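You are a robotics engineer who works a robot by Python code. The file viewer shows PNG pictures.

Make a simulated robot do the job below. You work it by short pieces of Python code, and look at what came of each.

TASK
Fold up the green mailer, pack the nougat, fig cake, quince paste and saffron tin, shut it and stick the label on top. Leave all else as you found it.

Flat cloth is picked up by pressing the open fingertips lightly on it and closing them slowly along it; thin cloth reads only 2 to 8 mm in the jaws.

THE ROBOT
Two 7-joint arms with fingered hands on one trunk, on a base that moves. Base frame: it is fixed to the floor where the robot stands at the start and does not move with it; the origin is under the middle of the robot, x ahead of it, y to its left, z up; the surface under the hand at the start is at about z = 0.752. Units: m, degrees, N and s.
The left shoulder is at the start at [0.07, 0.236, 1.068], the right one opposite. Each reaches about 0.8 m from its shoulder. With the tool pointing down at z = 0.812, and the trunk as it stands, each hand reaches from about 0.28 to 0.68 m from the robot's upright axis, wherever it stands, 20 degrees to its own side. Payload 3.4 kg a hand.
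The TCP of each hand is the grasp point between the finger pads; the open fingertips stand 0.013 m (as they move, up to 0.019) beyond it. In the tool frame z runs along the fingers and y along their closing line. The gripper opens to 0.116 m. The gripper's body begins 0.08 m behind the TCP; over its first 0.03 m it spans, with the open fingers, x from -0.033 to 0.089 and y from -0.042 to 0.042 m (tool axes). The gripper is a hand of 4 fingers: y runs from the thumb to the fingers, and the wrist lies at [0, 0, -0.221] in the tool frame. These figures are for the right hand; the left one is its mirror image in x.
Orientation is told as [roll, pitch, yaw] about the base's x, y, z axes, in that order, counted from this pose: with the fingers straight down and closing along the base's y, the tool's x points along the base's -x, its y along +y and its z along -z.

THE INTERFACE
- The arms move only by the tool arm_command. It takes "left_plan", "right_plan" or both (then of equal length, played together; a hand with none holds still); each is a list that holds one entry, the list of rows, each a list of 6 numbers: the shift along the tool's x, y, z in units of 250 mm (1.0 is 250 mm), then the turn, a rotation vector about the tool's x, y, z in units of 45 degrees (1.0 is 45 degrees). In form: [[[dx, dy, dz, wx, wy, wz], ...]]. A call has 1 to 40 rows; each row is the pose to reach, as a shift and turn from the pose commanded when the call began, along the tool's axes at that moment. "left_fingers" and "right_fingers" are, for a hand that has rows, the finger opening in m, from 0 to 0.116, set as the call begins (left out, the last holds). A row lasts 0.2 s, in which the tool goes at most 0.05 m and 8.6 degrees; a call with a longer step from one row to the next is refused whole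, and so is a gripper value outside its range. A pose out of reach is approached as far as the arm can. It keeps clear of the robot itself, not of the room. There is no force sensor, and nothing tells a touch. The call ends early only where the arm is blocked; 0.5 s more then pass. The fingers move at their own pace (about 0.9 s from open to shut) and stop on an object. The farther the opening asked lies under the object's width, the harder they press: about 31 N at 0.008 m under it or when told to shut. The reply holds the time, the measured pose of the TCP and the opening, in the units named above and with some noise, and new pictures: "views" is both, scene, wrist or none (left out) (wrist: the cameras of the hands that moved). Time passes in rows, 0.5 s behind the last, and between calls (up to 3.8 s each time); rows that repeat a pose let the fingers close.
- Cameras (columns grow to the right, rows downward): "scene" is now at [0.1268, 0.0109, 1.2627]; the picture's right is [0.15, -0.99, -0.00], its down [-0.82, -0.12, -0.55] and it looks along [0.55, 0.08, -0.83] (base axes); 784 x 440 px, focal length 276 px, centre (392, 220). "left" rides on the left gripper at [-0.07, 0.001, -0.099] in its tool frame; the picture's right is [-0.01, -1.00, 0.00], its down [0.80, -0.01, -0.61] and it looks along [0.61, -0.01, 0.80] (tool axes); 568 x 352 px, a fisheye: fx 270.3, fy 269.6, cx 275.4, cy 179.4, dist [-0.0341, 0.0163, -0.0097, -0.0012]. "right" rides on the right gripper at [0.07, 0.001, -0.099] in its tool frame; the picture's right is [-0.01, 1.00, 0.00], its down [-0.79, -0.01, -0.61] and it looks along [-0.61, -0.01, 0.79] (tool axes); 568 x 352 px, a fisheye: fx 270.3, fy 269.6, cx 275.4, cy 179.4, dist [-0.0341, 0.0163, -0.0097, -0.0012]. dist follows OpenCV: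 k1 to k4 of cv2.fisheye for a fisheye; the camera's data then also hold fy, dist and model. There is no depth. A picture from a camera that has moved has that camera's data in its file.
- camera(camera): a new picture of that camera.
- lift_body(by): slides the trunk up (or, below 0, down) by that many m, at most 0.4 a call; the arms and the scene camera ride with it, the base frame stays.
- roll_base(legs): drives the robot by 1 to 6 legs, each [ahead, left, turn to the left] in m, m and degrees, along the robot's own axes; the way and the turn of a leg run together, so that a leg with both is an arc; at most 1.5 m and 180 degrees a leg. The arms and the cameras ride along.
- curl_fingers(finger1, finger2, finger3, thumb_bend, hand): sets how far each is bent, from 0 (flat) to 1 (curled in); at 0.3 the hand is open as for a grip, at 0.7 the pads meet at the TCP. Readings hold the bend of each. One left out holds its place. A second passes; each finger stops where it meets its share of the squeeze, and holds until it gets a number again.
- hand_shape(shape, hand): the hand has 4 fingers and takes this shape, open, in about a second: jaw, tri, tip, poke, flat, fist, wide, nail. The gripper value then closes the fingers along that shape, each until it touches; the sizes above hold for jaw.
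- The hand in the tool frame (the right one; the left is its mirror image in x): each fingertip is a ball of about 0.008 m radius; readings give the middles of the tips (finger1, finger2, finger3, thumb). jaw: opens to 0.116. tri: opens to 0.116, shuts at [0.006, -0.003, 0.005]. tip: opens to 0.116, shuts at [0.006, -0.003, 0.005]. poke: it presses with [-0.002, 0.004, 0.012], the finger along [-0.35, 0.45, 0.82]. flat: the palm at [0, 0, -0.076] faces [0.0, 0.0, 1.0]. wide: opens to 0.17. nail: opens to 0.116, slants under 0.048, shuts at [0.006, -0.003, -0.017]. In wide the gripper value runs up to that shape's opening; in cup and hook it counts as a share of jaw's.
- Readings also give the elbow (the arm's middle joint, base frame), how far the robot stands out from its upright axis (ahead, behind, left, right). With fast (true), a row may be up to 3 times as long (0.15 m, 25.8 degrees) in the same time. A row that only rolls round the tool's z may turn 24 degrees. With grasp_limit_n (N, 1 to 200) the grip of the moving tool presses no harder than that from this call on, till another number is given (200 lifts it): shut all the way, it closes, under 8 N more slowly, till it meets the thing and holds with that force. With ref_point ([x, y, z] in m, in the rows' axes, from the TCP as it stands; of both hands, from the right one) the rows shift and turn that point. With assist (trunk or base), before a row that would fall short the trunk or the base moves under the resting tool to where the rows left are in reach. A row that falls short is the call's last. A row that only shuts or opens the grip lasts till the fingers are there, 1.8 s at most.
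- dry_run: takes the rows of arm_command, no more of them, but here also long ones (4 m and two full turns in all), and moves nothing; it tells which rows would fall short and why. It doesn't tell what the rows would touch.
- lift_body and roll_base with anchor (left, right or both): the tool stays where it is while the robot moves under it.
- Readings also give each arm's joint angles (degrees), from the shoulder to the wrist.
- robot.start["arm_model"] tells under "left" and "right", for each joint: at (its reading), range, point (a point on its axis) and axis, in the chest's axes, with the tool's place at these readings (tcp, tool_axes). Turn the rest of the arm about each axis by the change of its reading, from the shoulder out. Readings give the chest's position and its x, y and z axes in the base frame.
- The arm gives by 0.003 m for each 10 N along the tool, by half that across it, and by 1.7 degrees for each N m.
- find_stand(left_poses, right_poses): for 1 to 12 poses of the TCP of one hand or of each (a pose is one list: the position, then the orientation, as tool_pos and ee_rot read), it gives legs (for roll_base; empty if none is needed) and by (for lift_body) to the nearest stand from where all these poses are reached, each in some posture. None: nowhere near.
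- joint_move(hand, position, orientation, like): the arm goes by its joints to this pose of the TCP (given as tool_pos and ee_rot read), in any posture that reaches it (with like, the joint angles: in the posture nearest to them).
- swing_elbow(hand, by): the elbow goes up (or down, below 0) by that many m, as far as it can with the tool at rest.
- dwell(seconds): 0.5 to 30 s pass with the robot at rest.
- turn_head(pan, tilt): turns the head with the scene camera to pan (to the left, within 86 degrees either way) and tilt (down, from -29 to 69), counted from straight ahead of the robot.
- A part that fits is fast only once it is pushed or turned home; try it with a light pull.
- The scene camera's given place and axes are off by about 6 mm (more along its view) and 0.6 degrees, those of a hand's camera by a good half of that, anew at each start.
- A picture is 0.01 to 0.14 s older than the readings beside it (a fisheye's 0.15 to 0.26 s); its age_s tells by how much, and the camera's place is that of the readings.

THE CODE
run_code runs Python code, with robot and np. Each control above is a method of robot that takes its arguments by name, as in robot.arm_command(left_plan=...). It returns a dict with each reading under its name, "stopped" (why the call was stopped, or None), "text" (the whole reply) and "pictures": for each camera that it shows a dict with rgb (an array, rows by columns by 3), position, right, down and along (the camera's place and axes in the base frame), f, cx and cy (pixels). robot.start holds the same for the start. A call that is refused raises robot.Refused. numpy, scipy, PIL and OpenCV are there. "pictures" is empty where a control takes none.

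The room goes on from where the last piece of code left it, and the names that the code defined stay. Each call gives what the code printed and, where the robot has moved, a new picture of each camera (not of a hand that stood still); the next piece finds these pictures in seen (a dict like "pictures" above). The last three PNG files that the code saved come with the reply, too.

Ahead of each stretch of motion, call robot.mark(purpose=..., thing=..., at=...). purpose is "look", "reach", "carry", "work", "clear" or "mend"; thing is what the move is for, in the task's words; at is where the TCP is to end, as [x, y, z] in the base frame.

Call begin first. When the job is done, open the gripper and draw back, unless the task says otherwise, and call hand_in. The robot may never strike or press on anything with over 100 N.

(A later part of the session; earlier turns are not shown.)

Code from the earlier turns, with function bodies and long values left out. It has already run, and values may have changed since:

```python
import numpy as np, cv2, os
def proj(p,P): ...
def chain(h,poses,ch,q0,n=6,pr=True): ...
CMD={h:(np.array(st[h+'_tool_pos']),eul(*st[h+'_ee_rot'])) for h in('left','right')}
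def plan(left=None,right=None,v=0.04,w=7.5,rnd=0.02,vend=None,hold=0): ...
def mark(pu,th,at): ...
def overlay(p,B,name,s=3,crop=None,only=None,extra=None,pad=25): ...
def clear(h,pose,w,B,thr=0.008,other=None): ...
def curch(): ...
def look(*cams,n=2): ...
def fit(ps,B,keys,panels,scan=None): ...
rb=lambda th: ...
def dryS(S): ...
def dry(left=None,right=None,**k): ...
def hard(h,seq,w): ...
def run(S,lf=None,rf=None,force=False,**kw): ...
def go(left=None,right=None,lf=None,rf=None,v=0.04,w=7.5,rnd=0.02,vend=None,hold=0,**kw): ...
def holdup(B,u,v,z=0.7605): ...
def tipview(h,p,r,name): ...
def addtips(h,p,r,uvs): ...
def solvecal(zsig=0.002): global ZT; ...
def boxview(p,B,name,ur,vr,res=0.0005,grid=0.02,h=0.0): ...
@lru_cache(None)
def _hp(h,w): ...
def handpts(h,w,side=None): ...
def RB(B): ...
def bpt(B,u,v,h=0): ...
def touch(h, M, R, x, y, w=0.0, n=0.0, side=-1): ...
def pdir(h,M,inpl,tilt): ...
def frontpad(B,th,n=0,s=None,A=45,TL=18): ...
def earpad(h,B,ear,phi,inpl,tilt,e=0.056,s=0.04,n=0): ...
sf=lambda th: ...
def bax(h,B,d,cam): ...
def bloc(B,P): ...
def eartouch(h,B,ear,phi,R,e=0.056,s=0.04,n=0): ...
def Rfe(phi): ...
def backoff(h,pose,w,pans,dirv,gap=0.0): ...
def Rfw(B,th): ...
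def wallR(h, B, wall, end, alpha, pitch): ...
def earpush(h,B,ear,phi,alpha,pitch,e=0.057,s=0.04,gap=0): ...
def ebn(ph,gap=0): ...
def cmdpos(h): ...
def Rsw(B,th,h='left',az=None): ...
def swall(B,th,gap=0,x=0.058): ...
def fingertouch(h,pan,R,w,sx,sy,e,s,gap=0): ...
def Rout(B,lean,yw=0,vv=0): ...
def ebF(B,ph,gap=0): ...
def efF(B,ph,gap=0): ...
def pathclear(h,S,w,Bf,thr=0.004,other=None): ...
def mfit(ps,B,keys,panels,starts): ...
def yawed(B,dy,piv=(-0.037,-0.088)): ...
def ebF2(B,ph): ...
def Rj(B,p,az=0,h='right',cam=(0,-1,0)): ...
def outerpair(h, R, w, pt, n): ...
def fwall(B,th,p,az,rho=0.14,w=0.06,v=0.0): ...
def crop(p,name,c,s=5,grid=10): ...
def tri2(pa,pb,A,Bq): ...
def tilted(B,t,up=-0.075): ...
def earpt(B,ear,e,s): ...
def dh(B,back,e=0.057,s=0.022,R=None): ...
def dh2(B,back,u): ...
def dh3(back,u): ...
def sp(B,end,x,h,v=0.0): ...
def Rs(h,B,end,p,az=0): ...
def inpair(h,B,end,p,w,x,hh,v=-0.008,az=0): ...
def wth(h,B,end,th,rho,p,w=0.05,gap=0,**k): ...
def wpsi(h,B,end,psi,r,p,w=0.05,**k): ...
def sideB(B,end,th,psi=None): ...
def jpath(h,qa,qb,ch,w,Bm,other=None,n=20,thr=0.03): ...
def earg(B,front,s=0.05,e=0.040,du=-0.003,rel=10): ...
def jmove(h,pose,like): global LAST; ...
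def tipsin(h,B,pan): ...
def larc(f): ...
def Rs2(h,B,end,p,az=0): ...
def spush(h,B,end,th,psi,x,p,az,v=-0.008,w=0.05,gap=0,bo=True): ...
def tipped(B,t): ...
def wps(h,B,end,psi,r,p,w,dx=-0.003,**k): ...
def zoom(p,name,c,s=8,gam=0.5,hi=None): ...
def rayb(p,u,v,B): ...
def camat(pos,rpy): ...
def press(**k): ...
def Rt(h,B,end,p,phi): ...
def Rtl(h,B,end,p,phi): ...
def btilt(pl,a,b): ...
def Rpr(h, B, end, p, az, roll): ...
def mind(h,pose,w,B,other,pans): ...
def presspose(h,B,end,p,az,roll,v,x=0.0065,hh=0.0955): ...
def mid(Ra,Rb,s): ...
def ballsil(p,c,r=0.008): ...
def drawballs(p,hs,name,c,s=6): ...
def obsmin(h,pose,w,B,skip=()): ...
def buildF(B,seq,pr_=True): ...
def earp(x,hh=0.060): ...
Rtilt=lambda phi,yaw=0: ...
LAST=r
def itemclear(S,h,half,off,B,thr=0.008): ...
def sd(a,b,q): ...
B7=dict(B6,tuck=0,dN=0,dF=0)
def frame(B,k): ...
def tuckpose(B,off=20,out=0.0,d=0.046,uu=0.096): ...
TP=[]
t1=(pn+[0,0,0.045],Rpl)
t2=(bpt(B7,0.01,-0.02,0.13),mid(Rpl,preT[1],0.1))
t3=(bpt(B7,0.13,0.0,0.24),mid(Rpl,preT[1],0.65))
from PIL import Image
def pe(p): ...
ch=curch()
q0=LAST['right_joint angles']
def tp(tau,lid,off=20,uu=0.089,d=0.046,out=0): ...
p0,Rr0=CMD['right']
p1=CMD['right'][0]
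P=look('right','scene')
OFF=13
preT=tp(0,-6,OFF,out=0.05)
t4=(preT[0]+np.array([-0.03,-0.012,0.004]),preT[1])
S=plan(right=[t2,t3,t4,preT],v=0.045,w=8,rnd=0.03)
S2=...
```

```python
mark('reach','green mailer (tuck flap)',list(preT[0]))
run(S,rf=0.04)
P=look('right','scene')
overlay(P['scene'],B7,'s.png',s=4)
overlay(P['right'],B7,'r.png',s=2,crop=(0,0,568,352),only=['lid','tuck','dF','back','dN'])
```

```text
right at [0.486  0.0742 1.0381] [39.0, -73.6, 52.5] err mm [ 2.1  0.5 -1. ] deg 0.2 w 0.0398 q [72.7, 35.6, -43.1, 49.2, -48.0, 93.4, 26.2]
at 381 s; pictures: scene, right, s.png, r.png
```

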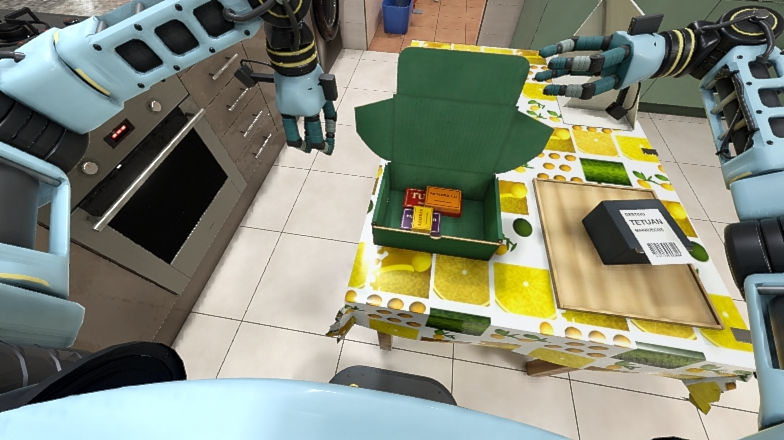

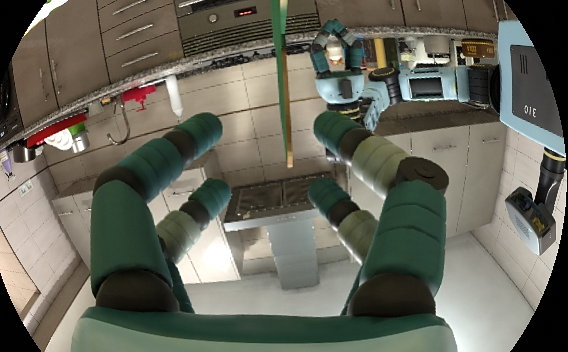

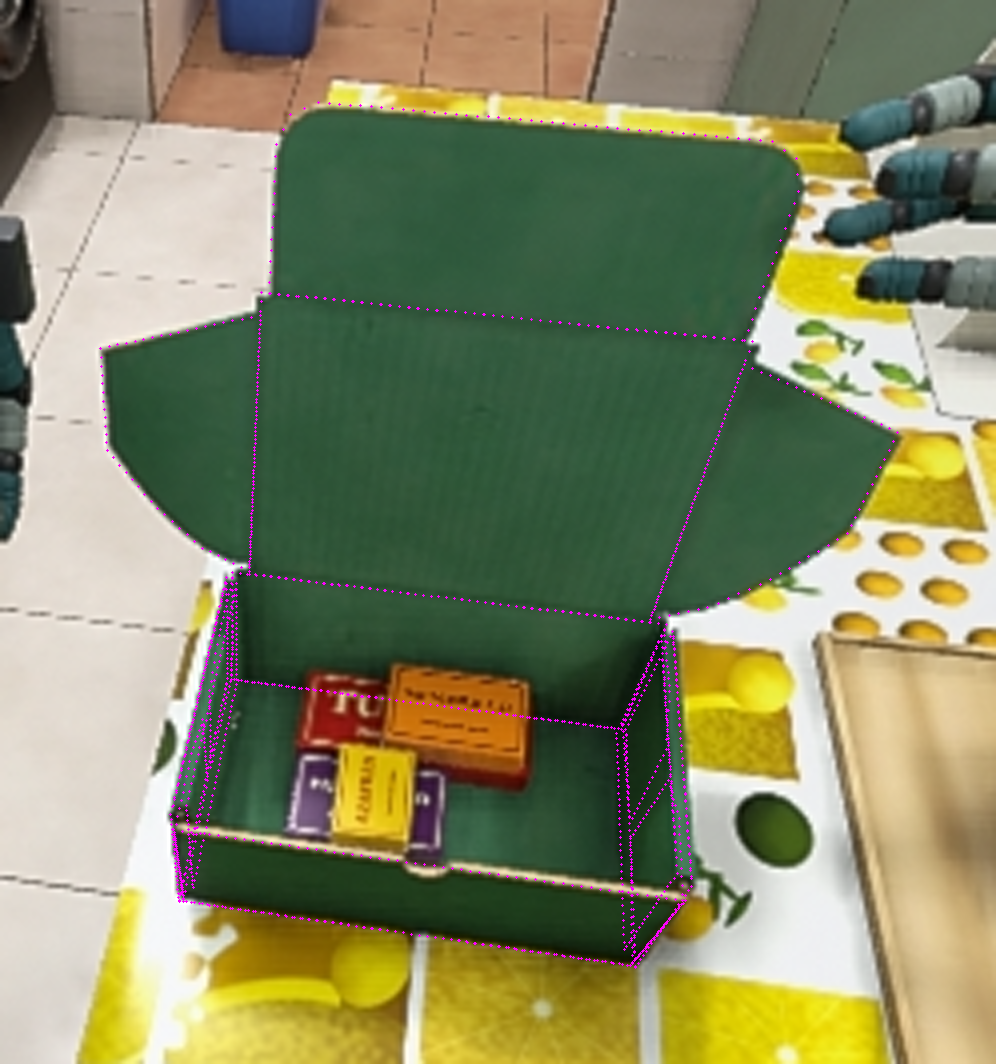

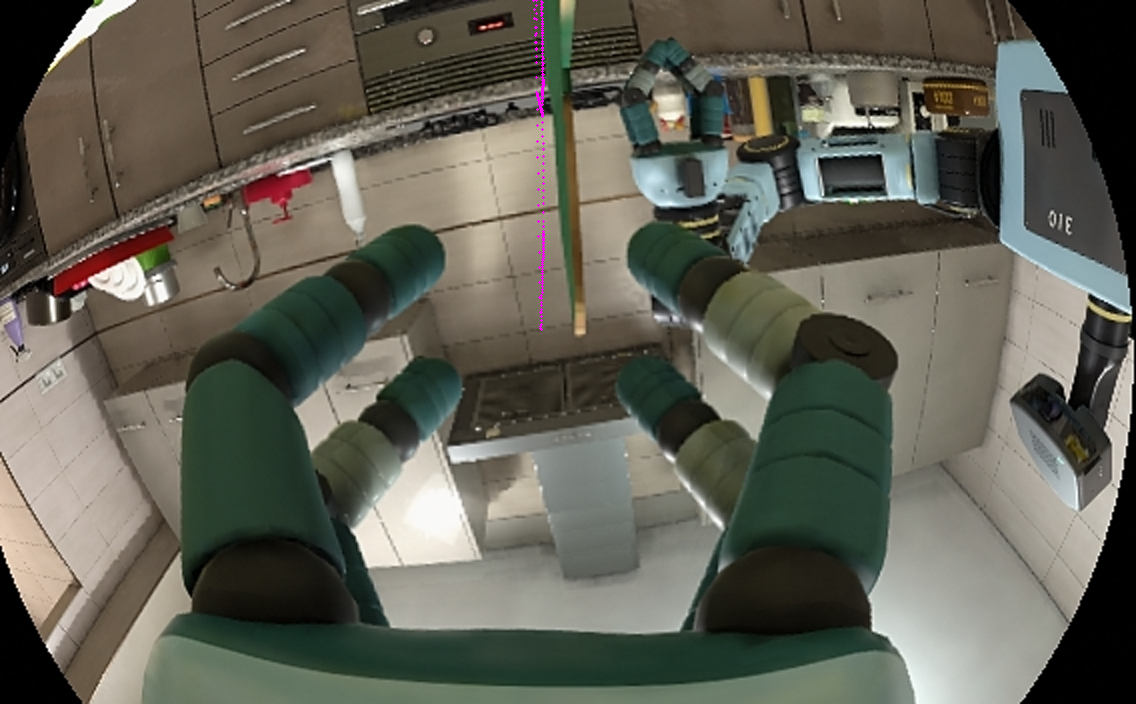

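```python
pr=P['right']
def res(x):
    Bx={**B7,'lid':x[0],'tuck':x[1],'back':x[2]}
    Mt=frame(Bx,'tuck');Ml=frame(Bx,'lid');uh=RB(Bx)[:,0]
    a=Mt[:3,3]+Mt[:3,0]*0.068+uh*0.10
    b=Mt[:3,3]+uh*0.104
    uv=proj(pr,np.array([a,b]))
    return uv
for l in (-6,-4.5,-3.5,-2.5):
    for t in (0,2): print(l,t,np.round(res([l,t,B7['back']]).ravel()*2))
B8=fit([P['scene']],{**B7,'lid':-3.5},['lid','tuck','dN','dF'],['lid','tuck','dN','dF'])
zoom(pr,'r.png',(240,0,330,190),s=6,gam=0.8)
```

```text
-6 0 [540. 323. 537.  93.]
-6 2 [548. 323. 537.  93.]
-4.5 0 [559. 323. 552.  93.]
-4.5 2 [567. 322. 552.  93.]
-3.5 0 [571. 322. 561.  92.]
-3.5 2 [579. 322. 561.  92.]
-2.5 0 [584. 322. 571.  92.]
-2.5 2 [592. 321. 571.  92.]
{'lid': -6.6, 'tuck': 5.9, 'dN': -2.7, 'dF': 3.7}
at 381 s; pictures: r.png
```

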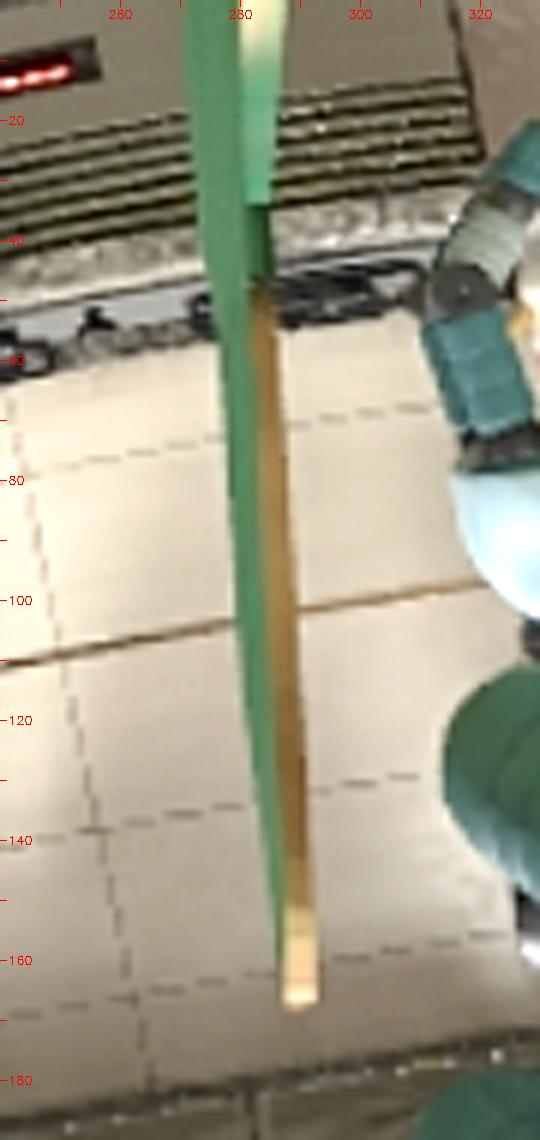

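```python
B8={**B7,'lid':-3.0,'tuck':0.5}
g=tp(0.5,-3,OFF);g=(g[0]+[-0.001,-0.001,0.0005],g[1])
m=tp(0.5,-3,OFF,out=0.03)
mark('reach','green mailer (tuck flap)',list(g[0]))
go(right=[m,g],v=0.025,rnd=0.008,quiet=True)
run({'right':[CMD['right']]},rf=0.0,grasp_limit_n=200)
P=look('right','scene')
overlay(P['scene'],B8,'s.png',s=3)
print(LAST['right_fingertips'])
```

```text
right at [0.4698 0.1226 1.0297] [27.2, -75.5, 63.7] err mm [-0.5  1.2 -0.5] deg 0.1 w 0.0 q [66.7, 37.2, -42.8, 64.1, -48.7, 83.0, 27.9]
[[0.0194, 0.0086, 0.0054], [-0.0187, 0.0094, 0.0051], [-0.0192, -0.0064, 0.0048], [0.0187, -0.0076, 0.0039]]
at 385 s; pictures: scene, right, s.png
```

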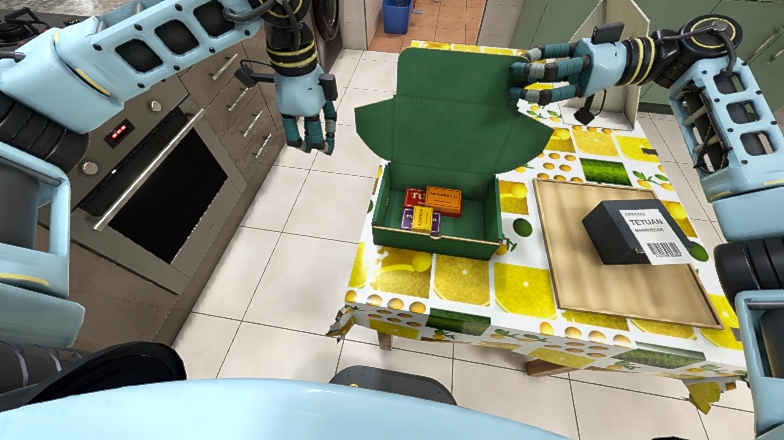

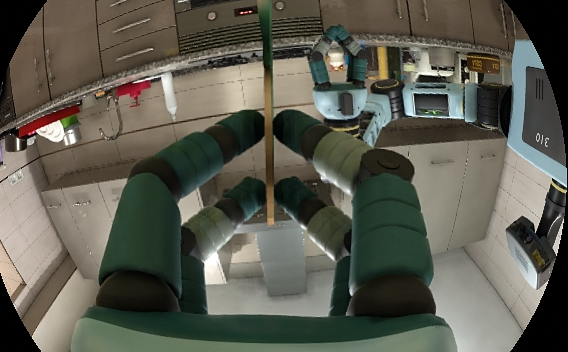

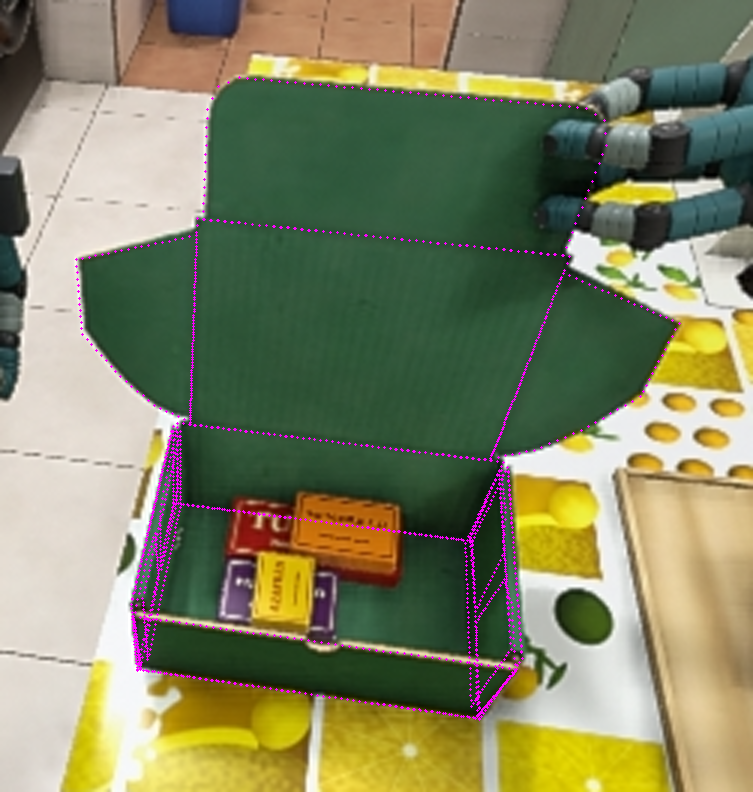

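```python
dlt=np.array([-0.001,-0.001,0.0005])
def lidof(t): return -3+19*t/112
def tq(t,out=0,l=None):
    p=tp(t,lidof(t) if l is None else l,OFF,out=out);return (p[0]+dlt,p[1])
mark('work','green mailer (tuck flap)',list(tq(112)[0]))
go(right=[tq(t) for t in np.linspace(5,65,13)],v=0.03,w=6,rnd=0.004)
P=look('right','scene')
overlay(P['scene'],{**B8,'lid':lidof(65),'tuck':65},'s.png',s=4)
print(LAST['right_fingertips'])
print(dry(right=[tq(t) for t in np.linspace(70,112,8)]))
```

```text
right at [0.393  0.1215 1.0033] [-84.9, -21.2, 166.0] err mm [0.1 0.3 0.5] deg 0.7 w 0.0009 q [28.5, 51.5, -19.4, 105.5, -51.2, 56.7, -40.0]
[[0.019, 0.0064, 0.0038], [-0.0182, 0.0061, 0.0034], [-0.0196, -0.0065, 0.0041], [0.0194, -0.0046, 0.0032]]
9 rows: every row is in reach
True
at 388 s; pictures: scene, right, s.png
```

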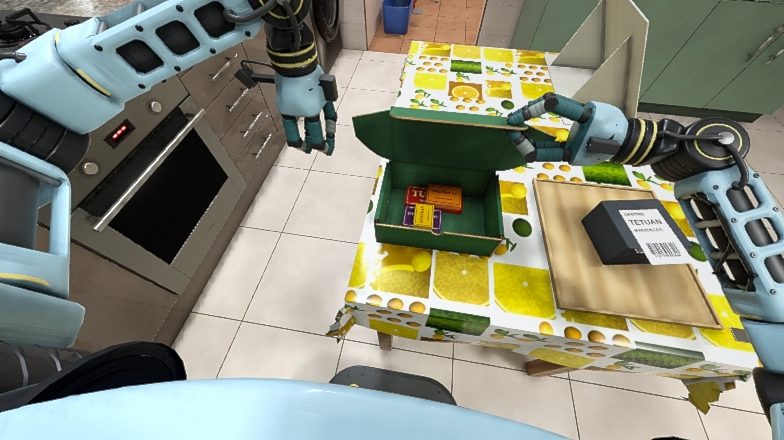

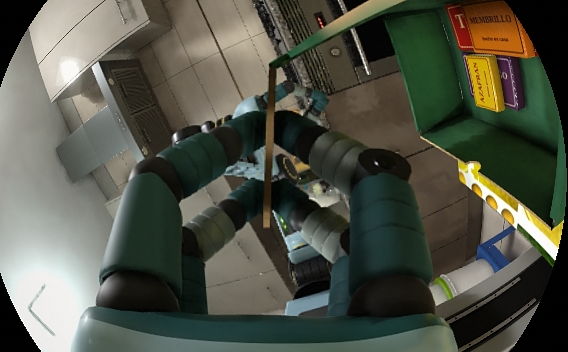

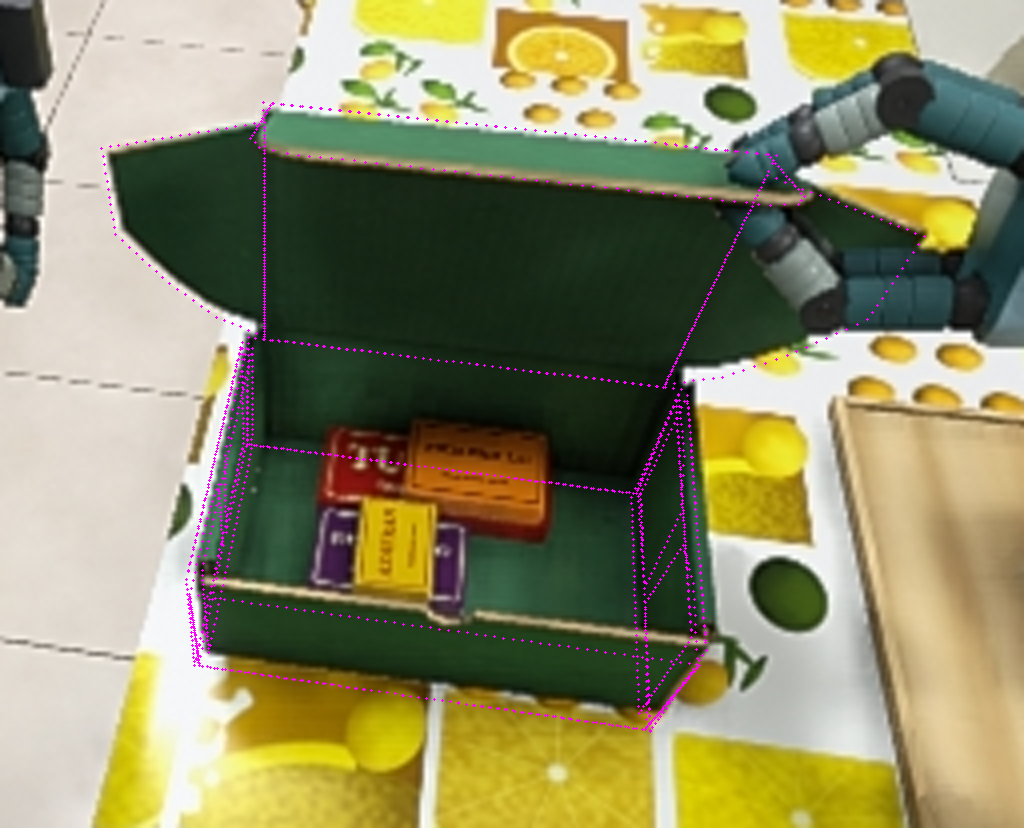

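```python
B9=mfit([P['scene']],{**B8,'lid':12,'tuck':58},['x','y','yaw'],['front','oF','oN'],[{'x':B8['x']+d} for d in(0.004,0.007,0.01)])
B9=mfit([P['scene'],P['right']],B9,['back','lid','tuck'],['lid','tuck','dN','dF','back'],[{'lid':l,'tuck':70-l} for l in(9,12,15)])
overlay(P['scene'],B9,'s.png',s=4)
overlay(P['right'],B9,'r.png',s=2,crop=(0,0,568,352))
```

```text
305.9 {'x': 0.3719, 'y': 0.2089, 'yaw': -88.6}
634.2 {'back': 81.5, 'lid': 18.3, 'tuck': 58.1}
at 388 s; pictures: s.png, r.png
```

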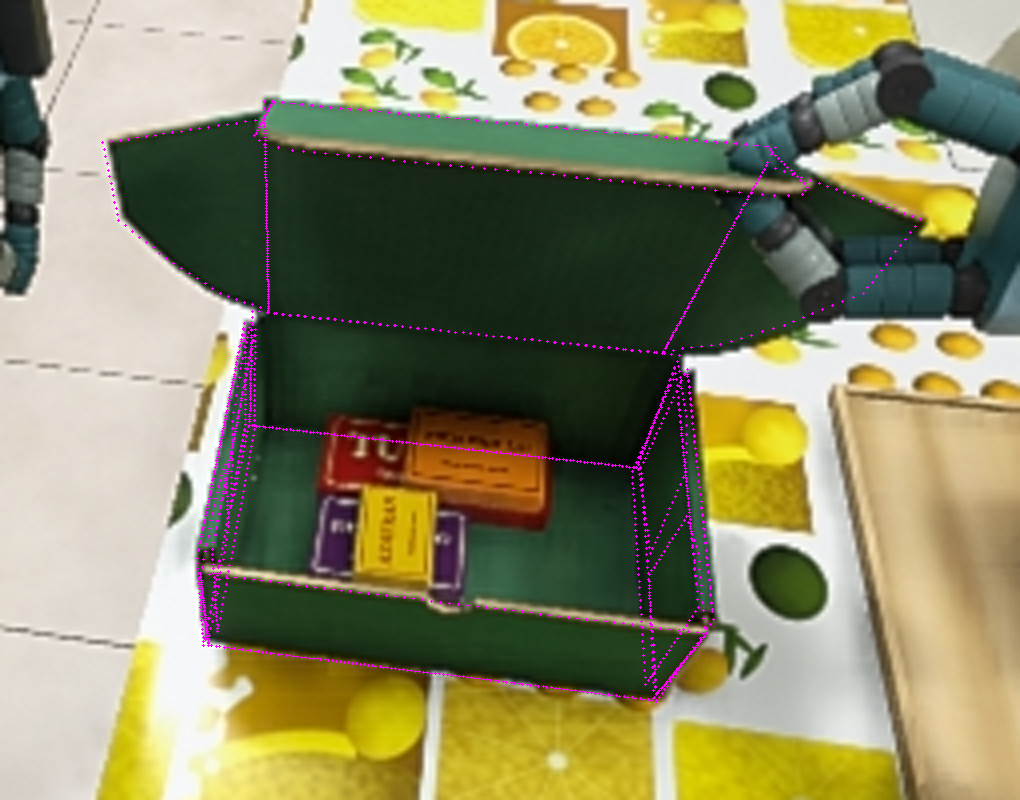

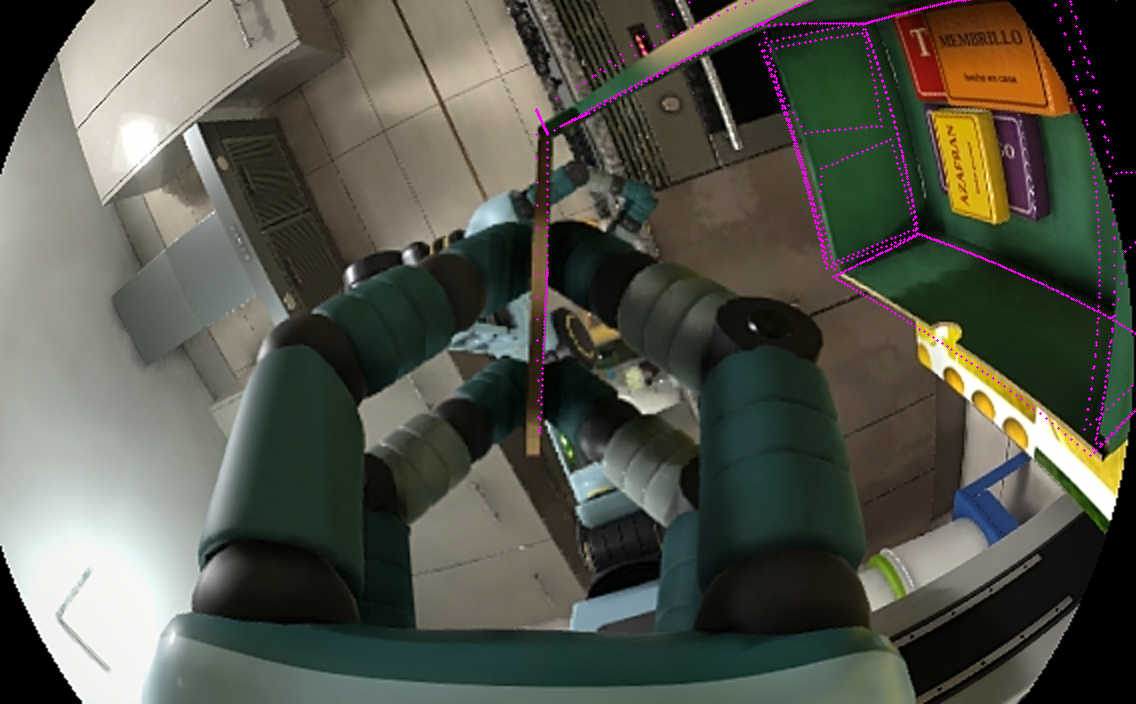

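```python
Mt=frame(B9,'tuck');pc,Rc=CMD['right']
loc=Mt[:3,:3].T@(pc-Mt[:3,3]);Rl=Mt[:3,:3].T@Rc;print(loc)
def tr(t,l,back=81.5,pre=0.001,out=0):
    Bx={**B9,'tuck':t,'lid':l,'back':back};M=frame(Bx,'tuck');R=M[:3,:3]@Rl
    return (M[:3,3]+M[:3,:3]@loc-pre*frame(Bx,'lid')[:3,0]-out*R[:,2],R)
path=[(58.1+s*(110-58.1),18.3+s*(38-18.3),81.5+s*1.0,min(1,s*4)*0.001) for s in np.linspace(0.1,1,10)]
W=[tr(*a) for a in path]
print(dry(right=W))
chain('right',W[1::2],curch(),LAST['right_joint angles'])
for a,p in zip(path,W):
    print(np.round(a[:2]),clear('right',p,0.003,{**B9,'tuck':a[0],'lid':a[1],'back':a[2]},0.02))
```

```text
[ 0.04867751 -0.08825221 -0.00231209]
12 rows: every row is in reach
True
[0.379 0.121 0.988] [ 20.  49. -14. 107. -51.  56. -59.] err 0.000 0.0 elbow [ 0.05 -0.19  0.91]
[0.368 0.121 0.973] [ 13.  44.  -9. 108. -51.  58. -77.] err 0.000 0.0 elbow [ 0.04 -0.18  0.88]
[0.36  0.12  0.957] [  9.  39.  -6. 107. -52.  62. -95.] err 0.000 0.0 elbow [ 0.03 -0.16  0.86]
[0.355 0.12  0.942] [   7.   33.   -4.  103.  -52.   67. -112.] err 0.000 0.0 elbow [ 0.02 -0.14  0.85]
[0.354 0.12  0.927] [   8.   28.   -3.   98.  -53.   74. -129.] err 0.000 0.0 elbow [ 0.03 -0.12  0.84]
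[63. 20.] ['dF:cam 19', 'tuck:tip -1']
[68. 22.] ['dF:cam 18', 'tuck:tip -1']
[74. 24.] ['dF:cam 18', 'tuck:tip -0']
[79. 26.] ['dF:cam 18', 'tuck:tip -0']
[84. 28.] ['dF:cam 18', 'tuck:tip -0']
[89. 30.] ['dF:cam 19', 'tuck:tip -0']
[94. 32.] ['dF:cam 19', 'tuck:tip -0']
[100.  34.] ['lid:tip 19', 'dF:cam 19', 'tuck:tip -0']
[105.  36.] ['disp:wrist 12', 'lid:mid 18', 'dF:prox 17', 'tuck:tip -0']
[110.  38.] ['disp:wrist 2', 'label:wrist 16', 'lid:mid 15', 'dF:prox 13', 'tuck:tip -0']
at 388 s; pictures: scene
```

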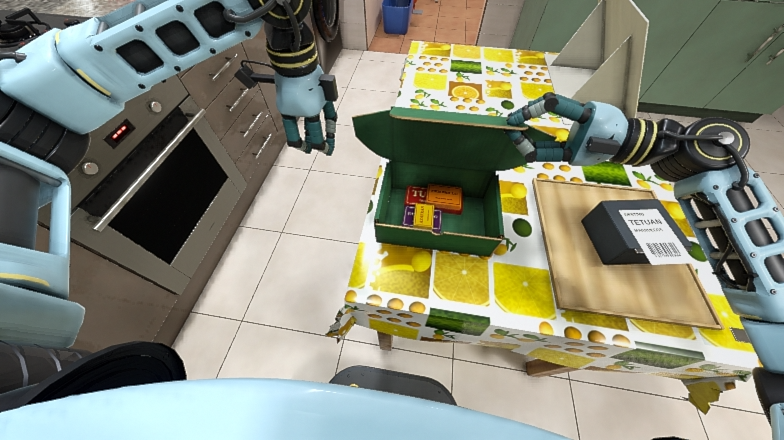

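```python
path=[(58.1+s*(102-58.1),18.3+s*(32.5-18.3),81.5+s*1.0,min(1,s*4)*0.001) for s in np.linspace(0.1,1,10)]
W=[tr(*a) for a in path]
print(clear('right',W[-1],0.003,None,0.04))
mark('work','green mailer (tuck flap)',list(W[-1][0]))
go(right=W,v=0.03,w=6,rnd=0.004)
P=look('right','scene')
B10={**B9,'tuck':102,'lid':32.5,'back':82.5}
overlay(P['scene'],B10,'s.png',s=4)
overlay(P['right'],B10,'r.png',s=2,crop=(0,0,568,352))
print(LAST['right_fingertips'],LAST['right_elbow'])
```

```text
['disp:wrist 23', 'label:wrist 34']
right at [0.3573 0.1205 0.9441] [-101.6, 36.7, 163.4] err mm [-1.2  0.2  1.6] deg 0.4 w 0.0008 q [7.8, 32.4, -4.1, 103.2, -52.4, 67.5, -113.1]
[[0.0195, 0.0062, 0.0044], [-0.0182, 0.0061, 0.0034], [-0.0196, -0.0065, 0.0041], [0.0191, -0.0063, 0.0031]] [0.0242, -0.1342, 0.8455]
at 391 s; pictures: scene, right, s.png, r.png
```

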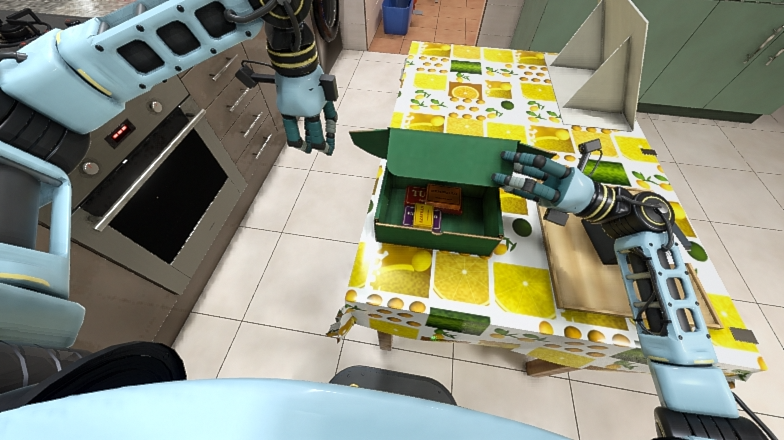

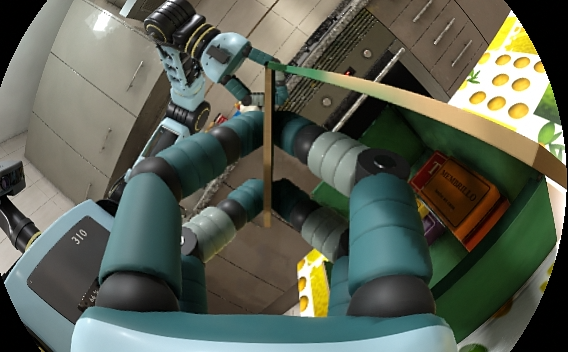

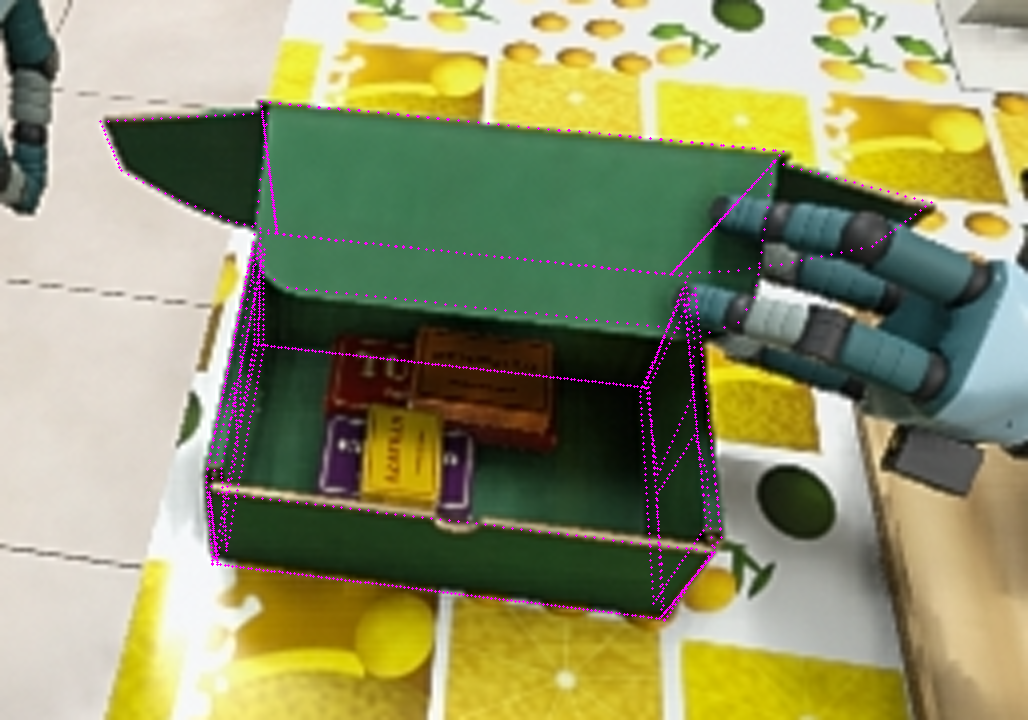

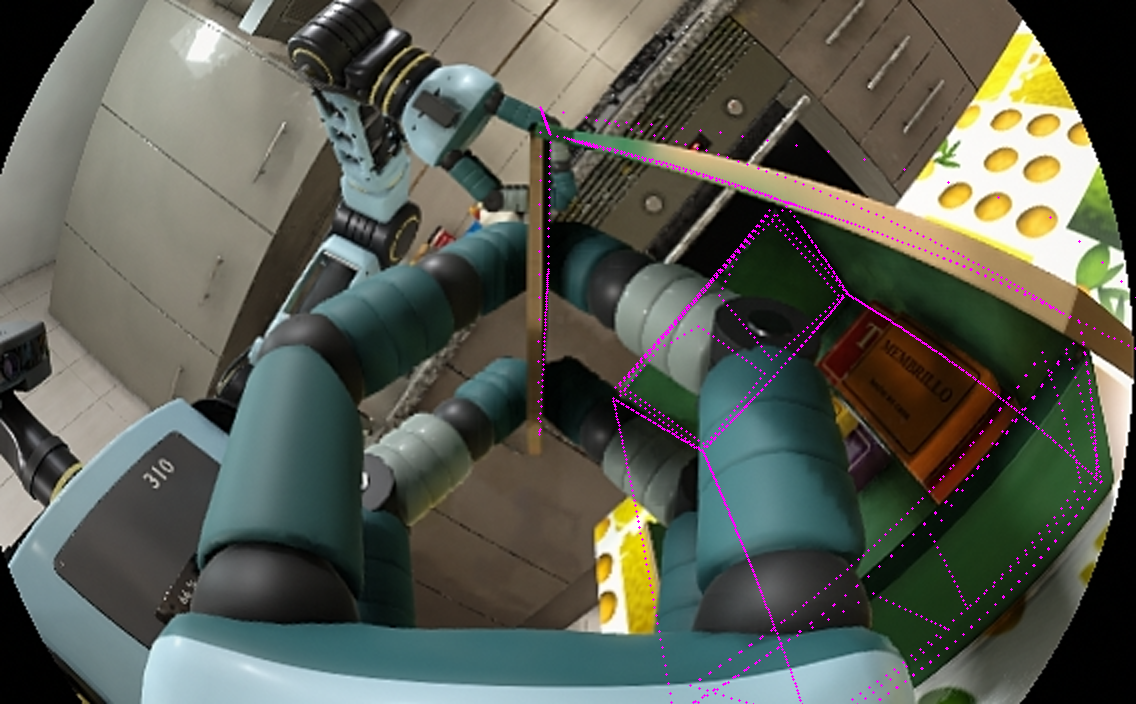

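```python
SG={'right':1,'left':-1};FL={'right':'dF','left':'dN'}
def Rfl(h,B,p,az):
    sg=SG[h];p=np.radians(p);a=np.radians(az)
    z=np.array([-sg*np.cos(p)*np.cos(a),np.cos(p)*np.sin(a),-np.sin(p)]);c=np.array([sg*np.sin(p)*np.cos(a),-np.sin(p)*np.sin(a),-np.cos(p)])
    return bax(h,B,z,c)
def flappt(h,B,d,l,off=0):
    M=frame(B,FL[h]);lh=frame(B,'lid')[:3,0]
    return M[:3,3]+M[:3,0]*d+lh*l-M[:3,2]*off
def pinchF(h,B,p,az,d=0.061,l=0.107,out=0):
    R=Rfl(h,B,p,az);P=flappt(h,B,d,l,0.0014)
    return (P-R@np.array([-0.019*SG[h],0,0.005])-out*R[:,2],R)
def pushF(h,B,p,az,w,d=0.055,l=0.107,lift=0):
    R=Rfl(h,B,p,az);P=flappt(h,B,d,l,0.0028+0.007+lift)
    sy=np.sign(R[:,1]@RB(B)[:,1])
    return (P-R@np.array([-0.019*SG[h],sy*(w/2+0.008),0.005]),R)
def Bg(B,g,**k): return {**B,'dN':g,'dF':g,**k}
BE={**B10,'lid':16.5,'tuck':57,'back':82.5}
ch=curch()
for h in('right','left'):
    seq=[(pinchF(h,BE,40,8,out=0.04),0.035,BE),(pinchF(h,BE,40,8),0.035,BE)]
    for g_,az in((0,8),(20,14),(40,22),(65,30)):
        Bx=Bg(BE,g_,lid=15);seq.append((pinchF(h,Bx,40,az),0.003,Bx))
    for g_,az,l,bk in((65,30,15,82.5),(80,18,15,82.5),(96,5,15,82.5),(96,3,30,85),(96,3,45,87),(95,3,55,87)):
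        Bx=Bg(BE,g_,lid=l,back=bk);seq.append((pushF(h,Bx,40,az,0.03),0.03,Bx))
    for ps,w,Bx in seq: print(h,Bx['dF'],Bx['lid'],np.round(ps[0],3),clear(h,ps,w,Bx,0.012))
    q0=LAST[h+'_joint angles']
    pre=[tr(80,25),tr(62,18),tr(58,17,out=0.05)] if h=='right' else []
    chain(h,pre+[s[0] for s in seq],ch,q0)
```

```text
right 0 16.5 [ 0.443 -0.003  0.956] []
right 0 16.5 [0.446 0.027 0.93 ] []
right 0 15 [0.449 0.027 0.931] ['dF:tip -0']
right 20 15 [0.426 0.03  0.928] ['dF:tip -0']
right 40 15 [0.406 0.041 0.926] ['dF:tip -1']
right 65 15 [0.387 0.062 0.923] ['dF:tip -2']
right 65 15 [0.375 0.068 0.925] ['dF:tip -0']
right 80 15 [0.37  0.075 0.924] ['dF:tip -0']
right 96 15 [0.369 0.084 0.923] ['dF:tip -0']
right 96 30 [0.339 0.083 0.898] ['dF:tip -0']
right 96 45 [0.319 0.082 0.867] ['dF:tip -0', 'oF:tip 9', 'rF:tip 10']
right 95 55 [0.313 0.081 0.847] ['front:tip 9', 'efF:tip 8', 'dF:tip -0', 'oF:tip 7', 'rF:tip 10', 'iF:tip 11']
[0.372 0.121 0.974] [ 15.  43. -10. 107. -52.  58. -75.] err 0.000 0.0 elbow [ 0.04 -0.18  0.88]
[0.393 0.121 0.999] [ 28.  50. -19. 104. -51.  57. -45.] err 0.000 0.0 elbow [ 0.07 -0.19  0.92]
[0.387 0.073 1.008] [ 26.  56. -14. 101. -45.  63. -43.] err 0.000 0.0 elbow [ 0.06 -0.21  0.94]
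[ 0.443 -0.003  0.956] [ 70.  57. -54.  74. -59.  86.  23.] err 0.000 0.0 elbow [ 0.13 -0.21  1.03]
[0.446 0.027 0.93 ] [ 73.  56. -64.  77. -56.  78.  23.] err 0.000 0.0 elbow [ 0.13 -0.21  1.03]
[0.449 0.027 0.931] [ 73.  56. -65.  76. -56.  78.  22.] err 0.000 0.0 elbow [ 0.13 -0.2   1.03]
[0.426 0.03  0.928] [ 71.  64. -65.  89. -56.  69.  30.] err 0.000 0.0 elbow [ 0.1  -0.23  1.04]
[0.406 0.041 0.926] [ 69.  72. -66. 103. -60.  58.  42.] err 0.000 0.0 elbow [ 0.07 -0.24  1.04]
[0.387 0.062 0.923] [ 69.  77. -68. 116. -70.  48.  58.] err 0.000 0.0 elbow [ 0.05 -0.25  1.05]
[0.375 0.068 0.925] [ 69.  78. -68. 119. -71.  47.  61.] err 0.000 0.0 elbow [ 0.04 -0.25  1.05]
[0.37  0.075 0.924] [ 68.  74. -66. 112. -61.  56.  44.] err 0.000 0.0 elbow [ 0.06 -0.25  1.04]
[0.369 0.084 0.923] [ 69.  66. -66. 102. -56.  67.  32.] err 0.000 0.0 elbow [ 0.09 -0.23  1.03]
[0.339 0.083 0.898] [ 65.  71. -67. 108. -55.  64.  28.] err 0.000 0.0 elbow [ 0.07 -0.24  1.03]
[0.319 0.082 0.867] [ 61.  74. -68. 112. -55.  59.  25.] err 0.000 0.0 elbow [ 0.06 -0.25  1.03]
[0.313 0.081 0.847] [ 58.  75. -69. 113. -56.  57.  22.] err 0.000 0.0 elbow [ 0.05 -0.25  1.03]
left 0 16.5 [0.432 0.424 0.956] []
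left 0 16.5 [0.437 0.394 0.93 ] []
left 0 15 [0.44  0.394 0.931] ['dN:tip -0']
left 20 15 [0.418 0.39  0.928] ['dN:tip -0']
left 40 15 [0.397 0.379 0.926] ['dN:tip -1']
left 65 15 [0.379 0.357 0.923] ['dN:tip -2']
left 65 15 [0.369 0.35  0.925] ['dN:tip -0']
left 80 15 [0.363 0.343 0.924] ['dN:tip -0']
left 96 15 [0.363 0.333 0.923] ['dN:tip -0']
left 96 30 [0.333 0.333 0.898] ['dN:tip -0']
left 96 45 [0.313 0.333 0.867] ['dN:tip -0', 'oN:tip 9', 'rN:tip 10']
left 95 55 [0.307 0.334 0.847] ['front:tip 9', 'efN:tip 8', 'dN:tip -0', 'oN:tip 7', 'rN:tip 10', 'iN:tip 11']
[0.432 0.424 0.956] [ 86.  59. -80.  86. -50.  68.  30.] err 0.000 0.0 elbow [0.12 0.7  1.07]
[0.437 0.394 0.93 ] [ 84.  56. -81.  87. -52.  63.  31.] err 0.000 0.0 elbow [0.13 0.69 1.06]
[0.44  0.394 0.931] [ 83.  55. -81.  86. -53.  64.  31.] err 0.000 0.0 elbow [0.14 0.69 1.06]
[0.418 0.39  0.928] [ 83.  62. -81.  99. -57.  56.  41.] err 0.000 0.0 elbow [0.11 0.71 1.06]
[0.397 0.379 0.926] [ 83.  67. -83. 111. -67.  47.  57.] err 0.000 0.0 elbow [0.09 0.72 1.06]
[0.379 0.357 0.923] [ 85.  69. -85. 121. -84.  41.  81.] err 0.000 0.0 elbow [0.08 0.72 1.06]
[0.369 0.35  0.925] [ 84.  69. -85. 124. -87.  41.  84.] err 0.000 0.0 elbow [0.08 0.73 1.06]
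[0.363 0.343 0.924] [ 81.  66. -81. 118. -72.  46.  62.] err 0.000 0.0 elbow [0.09 0.72 1.05]
[0.363 0.333 0.923] [ 79.  60. -77. 108. -61.  56.  44.] err 0.000 0.0 elbow [0.12 0.7  1.05]
[0.333 0.333 0.898] [ 75.  64. -78. 114. -62.  53.  42.] err 0.000 0.0 elbow [0.1  0.71 1.04]
[0.313 0.333 0.867] [ 71.  66. -80. 118. -65.  48.  41.] err 0.000 0.0 elbow [0.09 0.72 1.03]
[0.307 0.334 0.847] [ 68.  67. -81. 118. -66.  46.  39.] err 0.000 0.0 elbow [0.08 0.72 1.02]
at 391 s; pictures: none, as the robot has not moved
```

```python
W=[tr(102-s*38,32.5-s*13.5,82.5,0.0005*(1-s)) for s in np.linspace(0.125,1,8)]
preF={h:pinchF(h,BE,40,8,out=0.04) for h in SG}
o1=tr(61,18,82.5,0,out=0.045)
o2=(0.5*(o1[0]+preF['right'][0])+np.array([-0.005,-0.02,0.012]),mid(o1[1],preF['right'][1],0.5))
sav=dict(CMD);CMD['right']=W[-1]
S=plan(left=[preF['left']],right=[o1,o2,preF['right']],v=0.04,w=8,rnd=0.015)
CMD.update(sav)
for h in SG:
    for i,p in enumerate(S[h]):
        c=clear(h,p,0.035,{**BE,'tuck':61,'lid':18},0.018)
        if c: print(h,i,c)
print(len(S['left']))
```

```text
right 0 ['tuck:tip 13']
left 4 ['dN:tip 18']
left 5 ['dN:tip 13']
left 6 ['dN:tip 11']
left 7 ['dN:tip 11']
left 8 ['dN:tip 13']
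13
at 391 s; pictures: none, as the robot has not moved
```

```python
mark('work','green mailer (tuck flap)',list(W[-1][0]))
go(right=W,v=0.035,w=7.5,rnd=0.004,quiet=True)
lm=(0.5*(CMD['left'][0]+preF['left'][0])+np.array([0,0.012,0.005]),mid(CMD['left'][1],preF['left'][1],0.5))
S=plan(left=[lm,preF['left']],right=[o1,o2,preF['right']],v=0.04,w=8,rnd=0.015)
S={'right':[CMD['right']]+S['right'],'left':[CMD['left']]+S['left']}
mark('reach','green mailer (dust flaps)',list(preF['right'][0]))
run(S,lf=0.036,rf=0.036)
P=look()
BE=mfit([P['scene']],{**BE},['x','y','yaw'],['front','oF','oN'],[{}])
BE=mfit([P['scene'],P['left'],P['right']],BE,['back','lid','tuck'],['lid','tuck','dN','dF','back'],[{'lid':l,'tuck':t} for l in(12,16,20) for t in (52,60)])
overlay(P['scene'],BE,'s.png',s=4)
overlay(P['right'],BE,'r.png',s=2,crop=(0,0,568,352))
overlay(P['left'],BE,'l.png',s=2,crop=(0,0,568,352))
```

```text
right at [ 0.4434 -0.0026  0.9546] [-0.1, -50.1, 83.5] err mm [ 0.8  0.5 -1.5] deg 0.1 w 0.0367 q [62.1, 54.2, -41.3, 75.9, -66.0, 89.5, 26.0]
left at [0.4311 0.4244 0.9564] [0.2, 49.9, 99.5] err mm [-1.   0.2  0.3] deg 0.2 w 0.0361 q [73.0, 57.8, -61.7, 88.2, -59.4, 73.0, 34.7]
303.5 {'x': 0.372, 'y': 0.2108, 'yaw': -88.9}
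919.8 {'back': 86.2, 'lid': 10.3, 'tuck': 53.0}
at 397 s; pictures: scene, right, left, s.png, r.png, l.png
```

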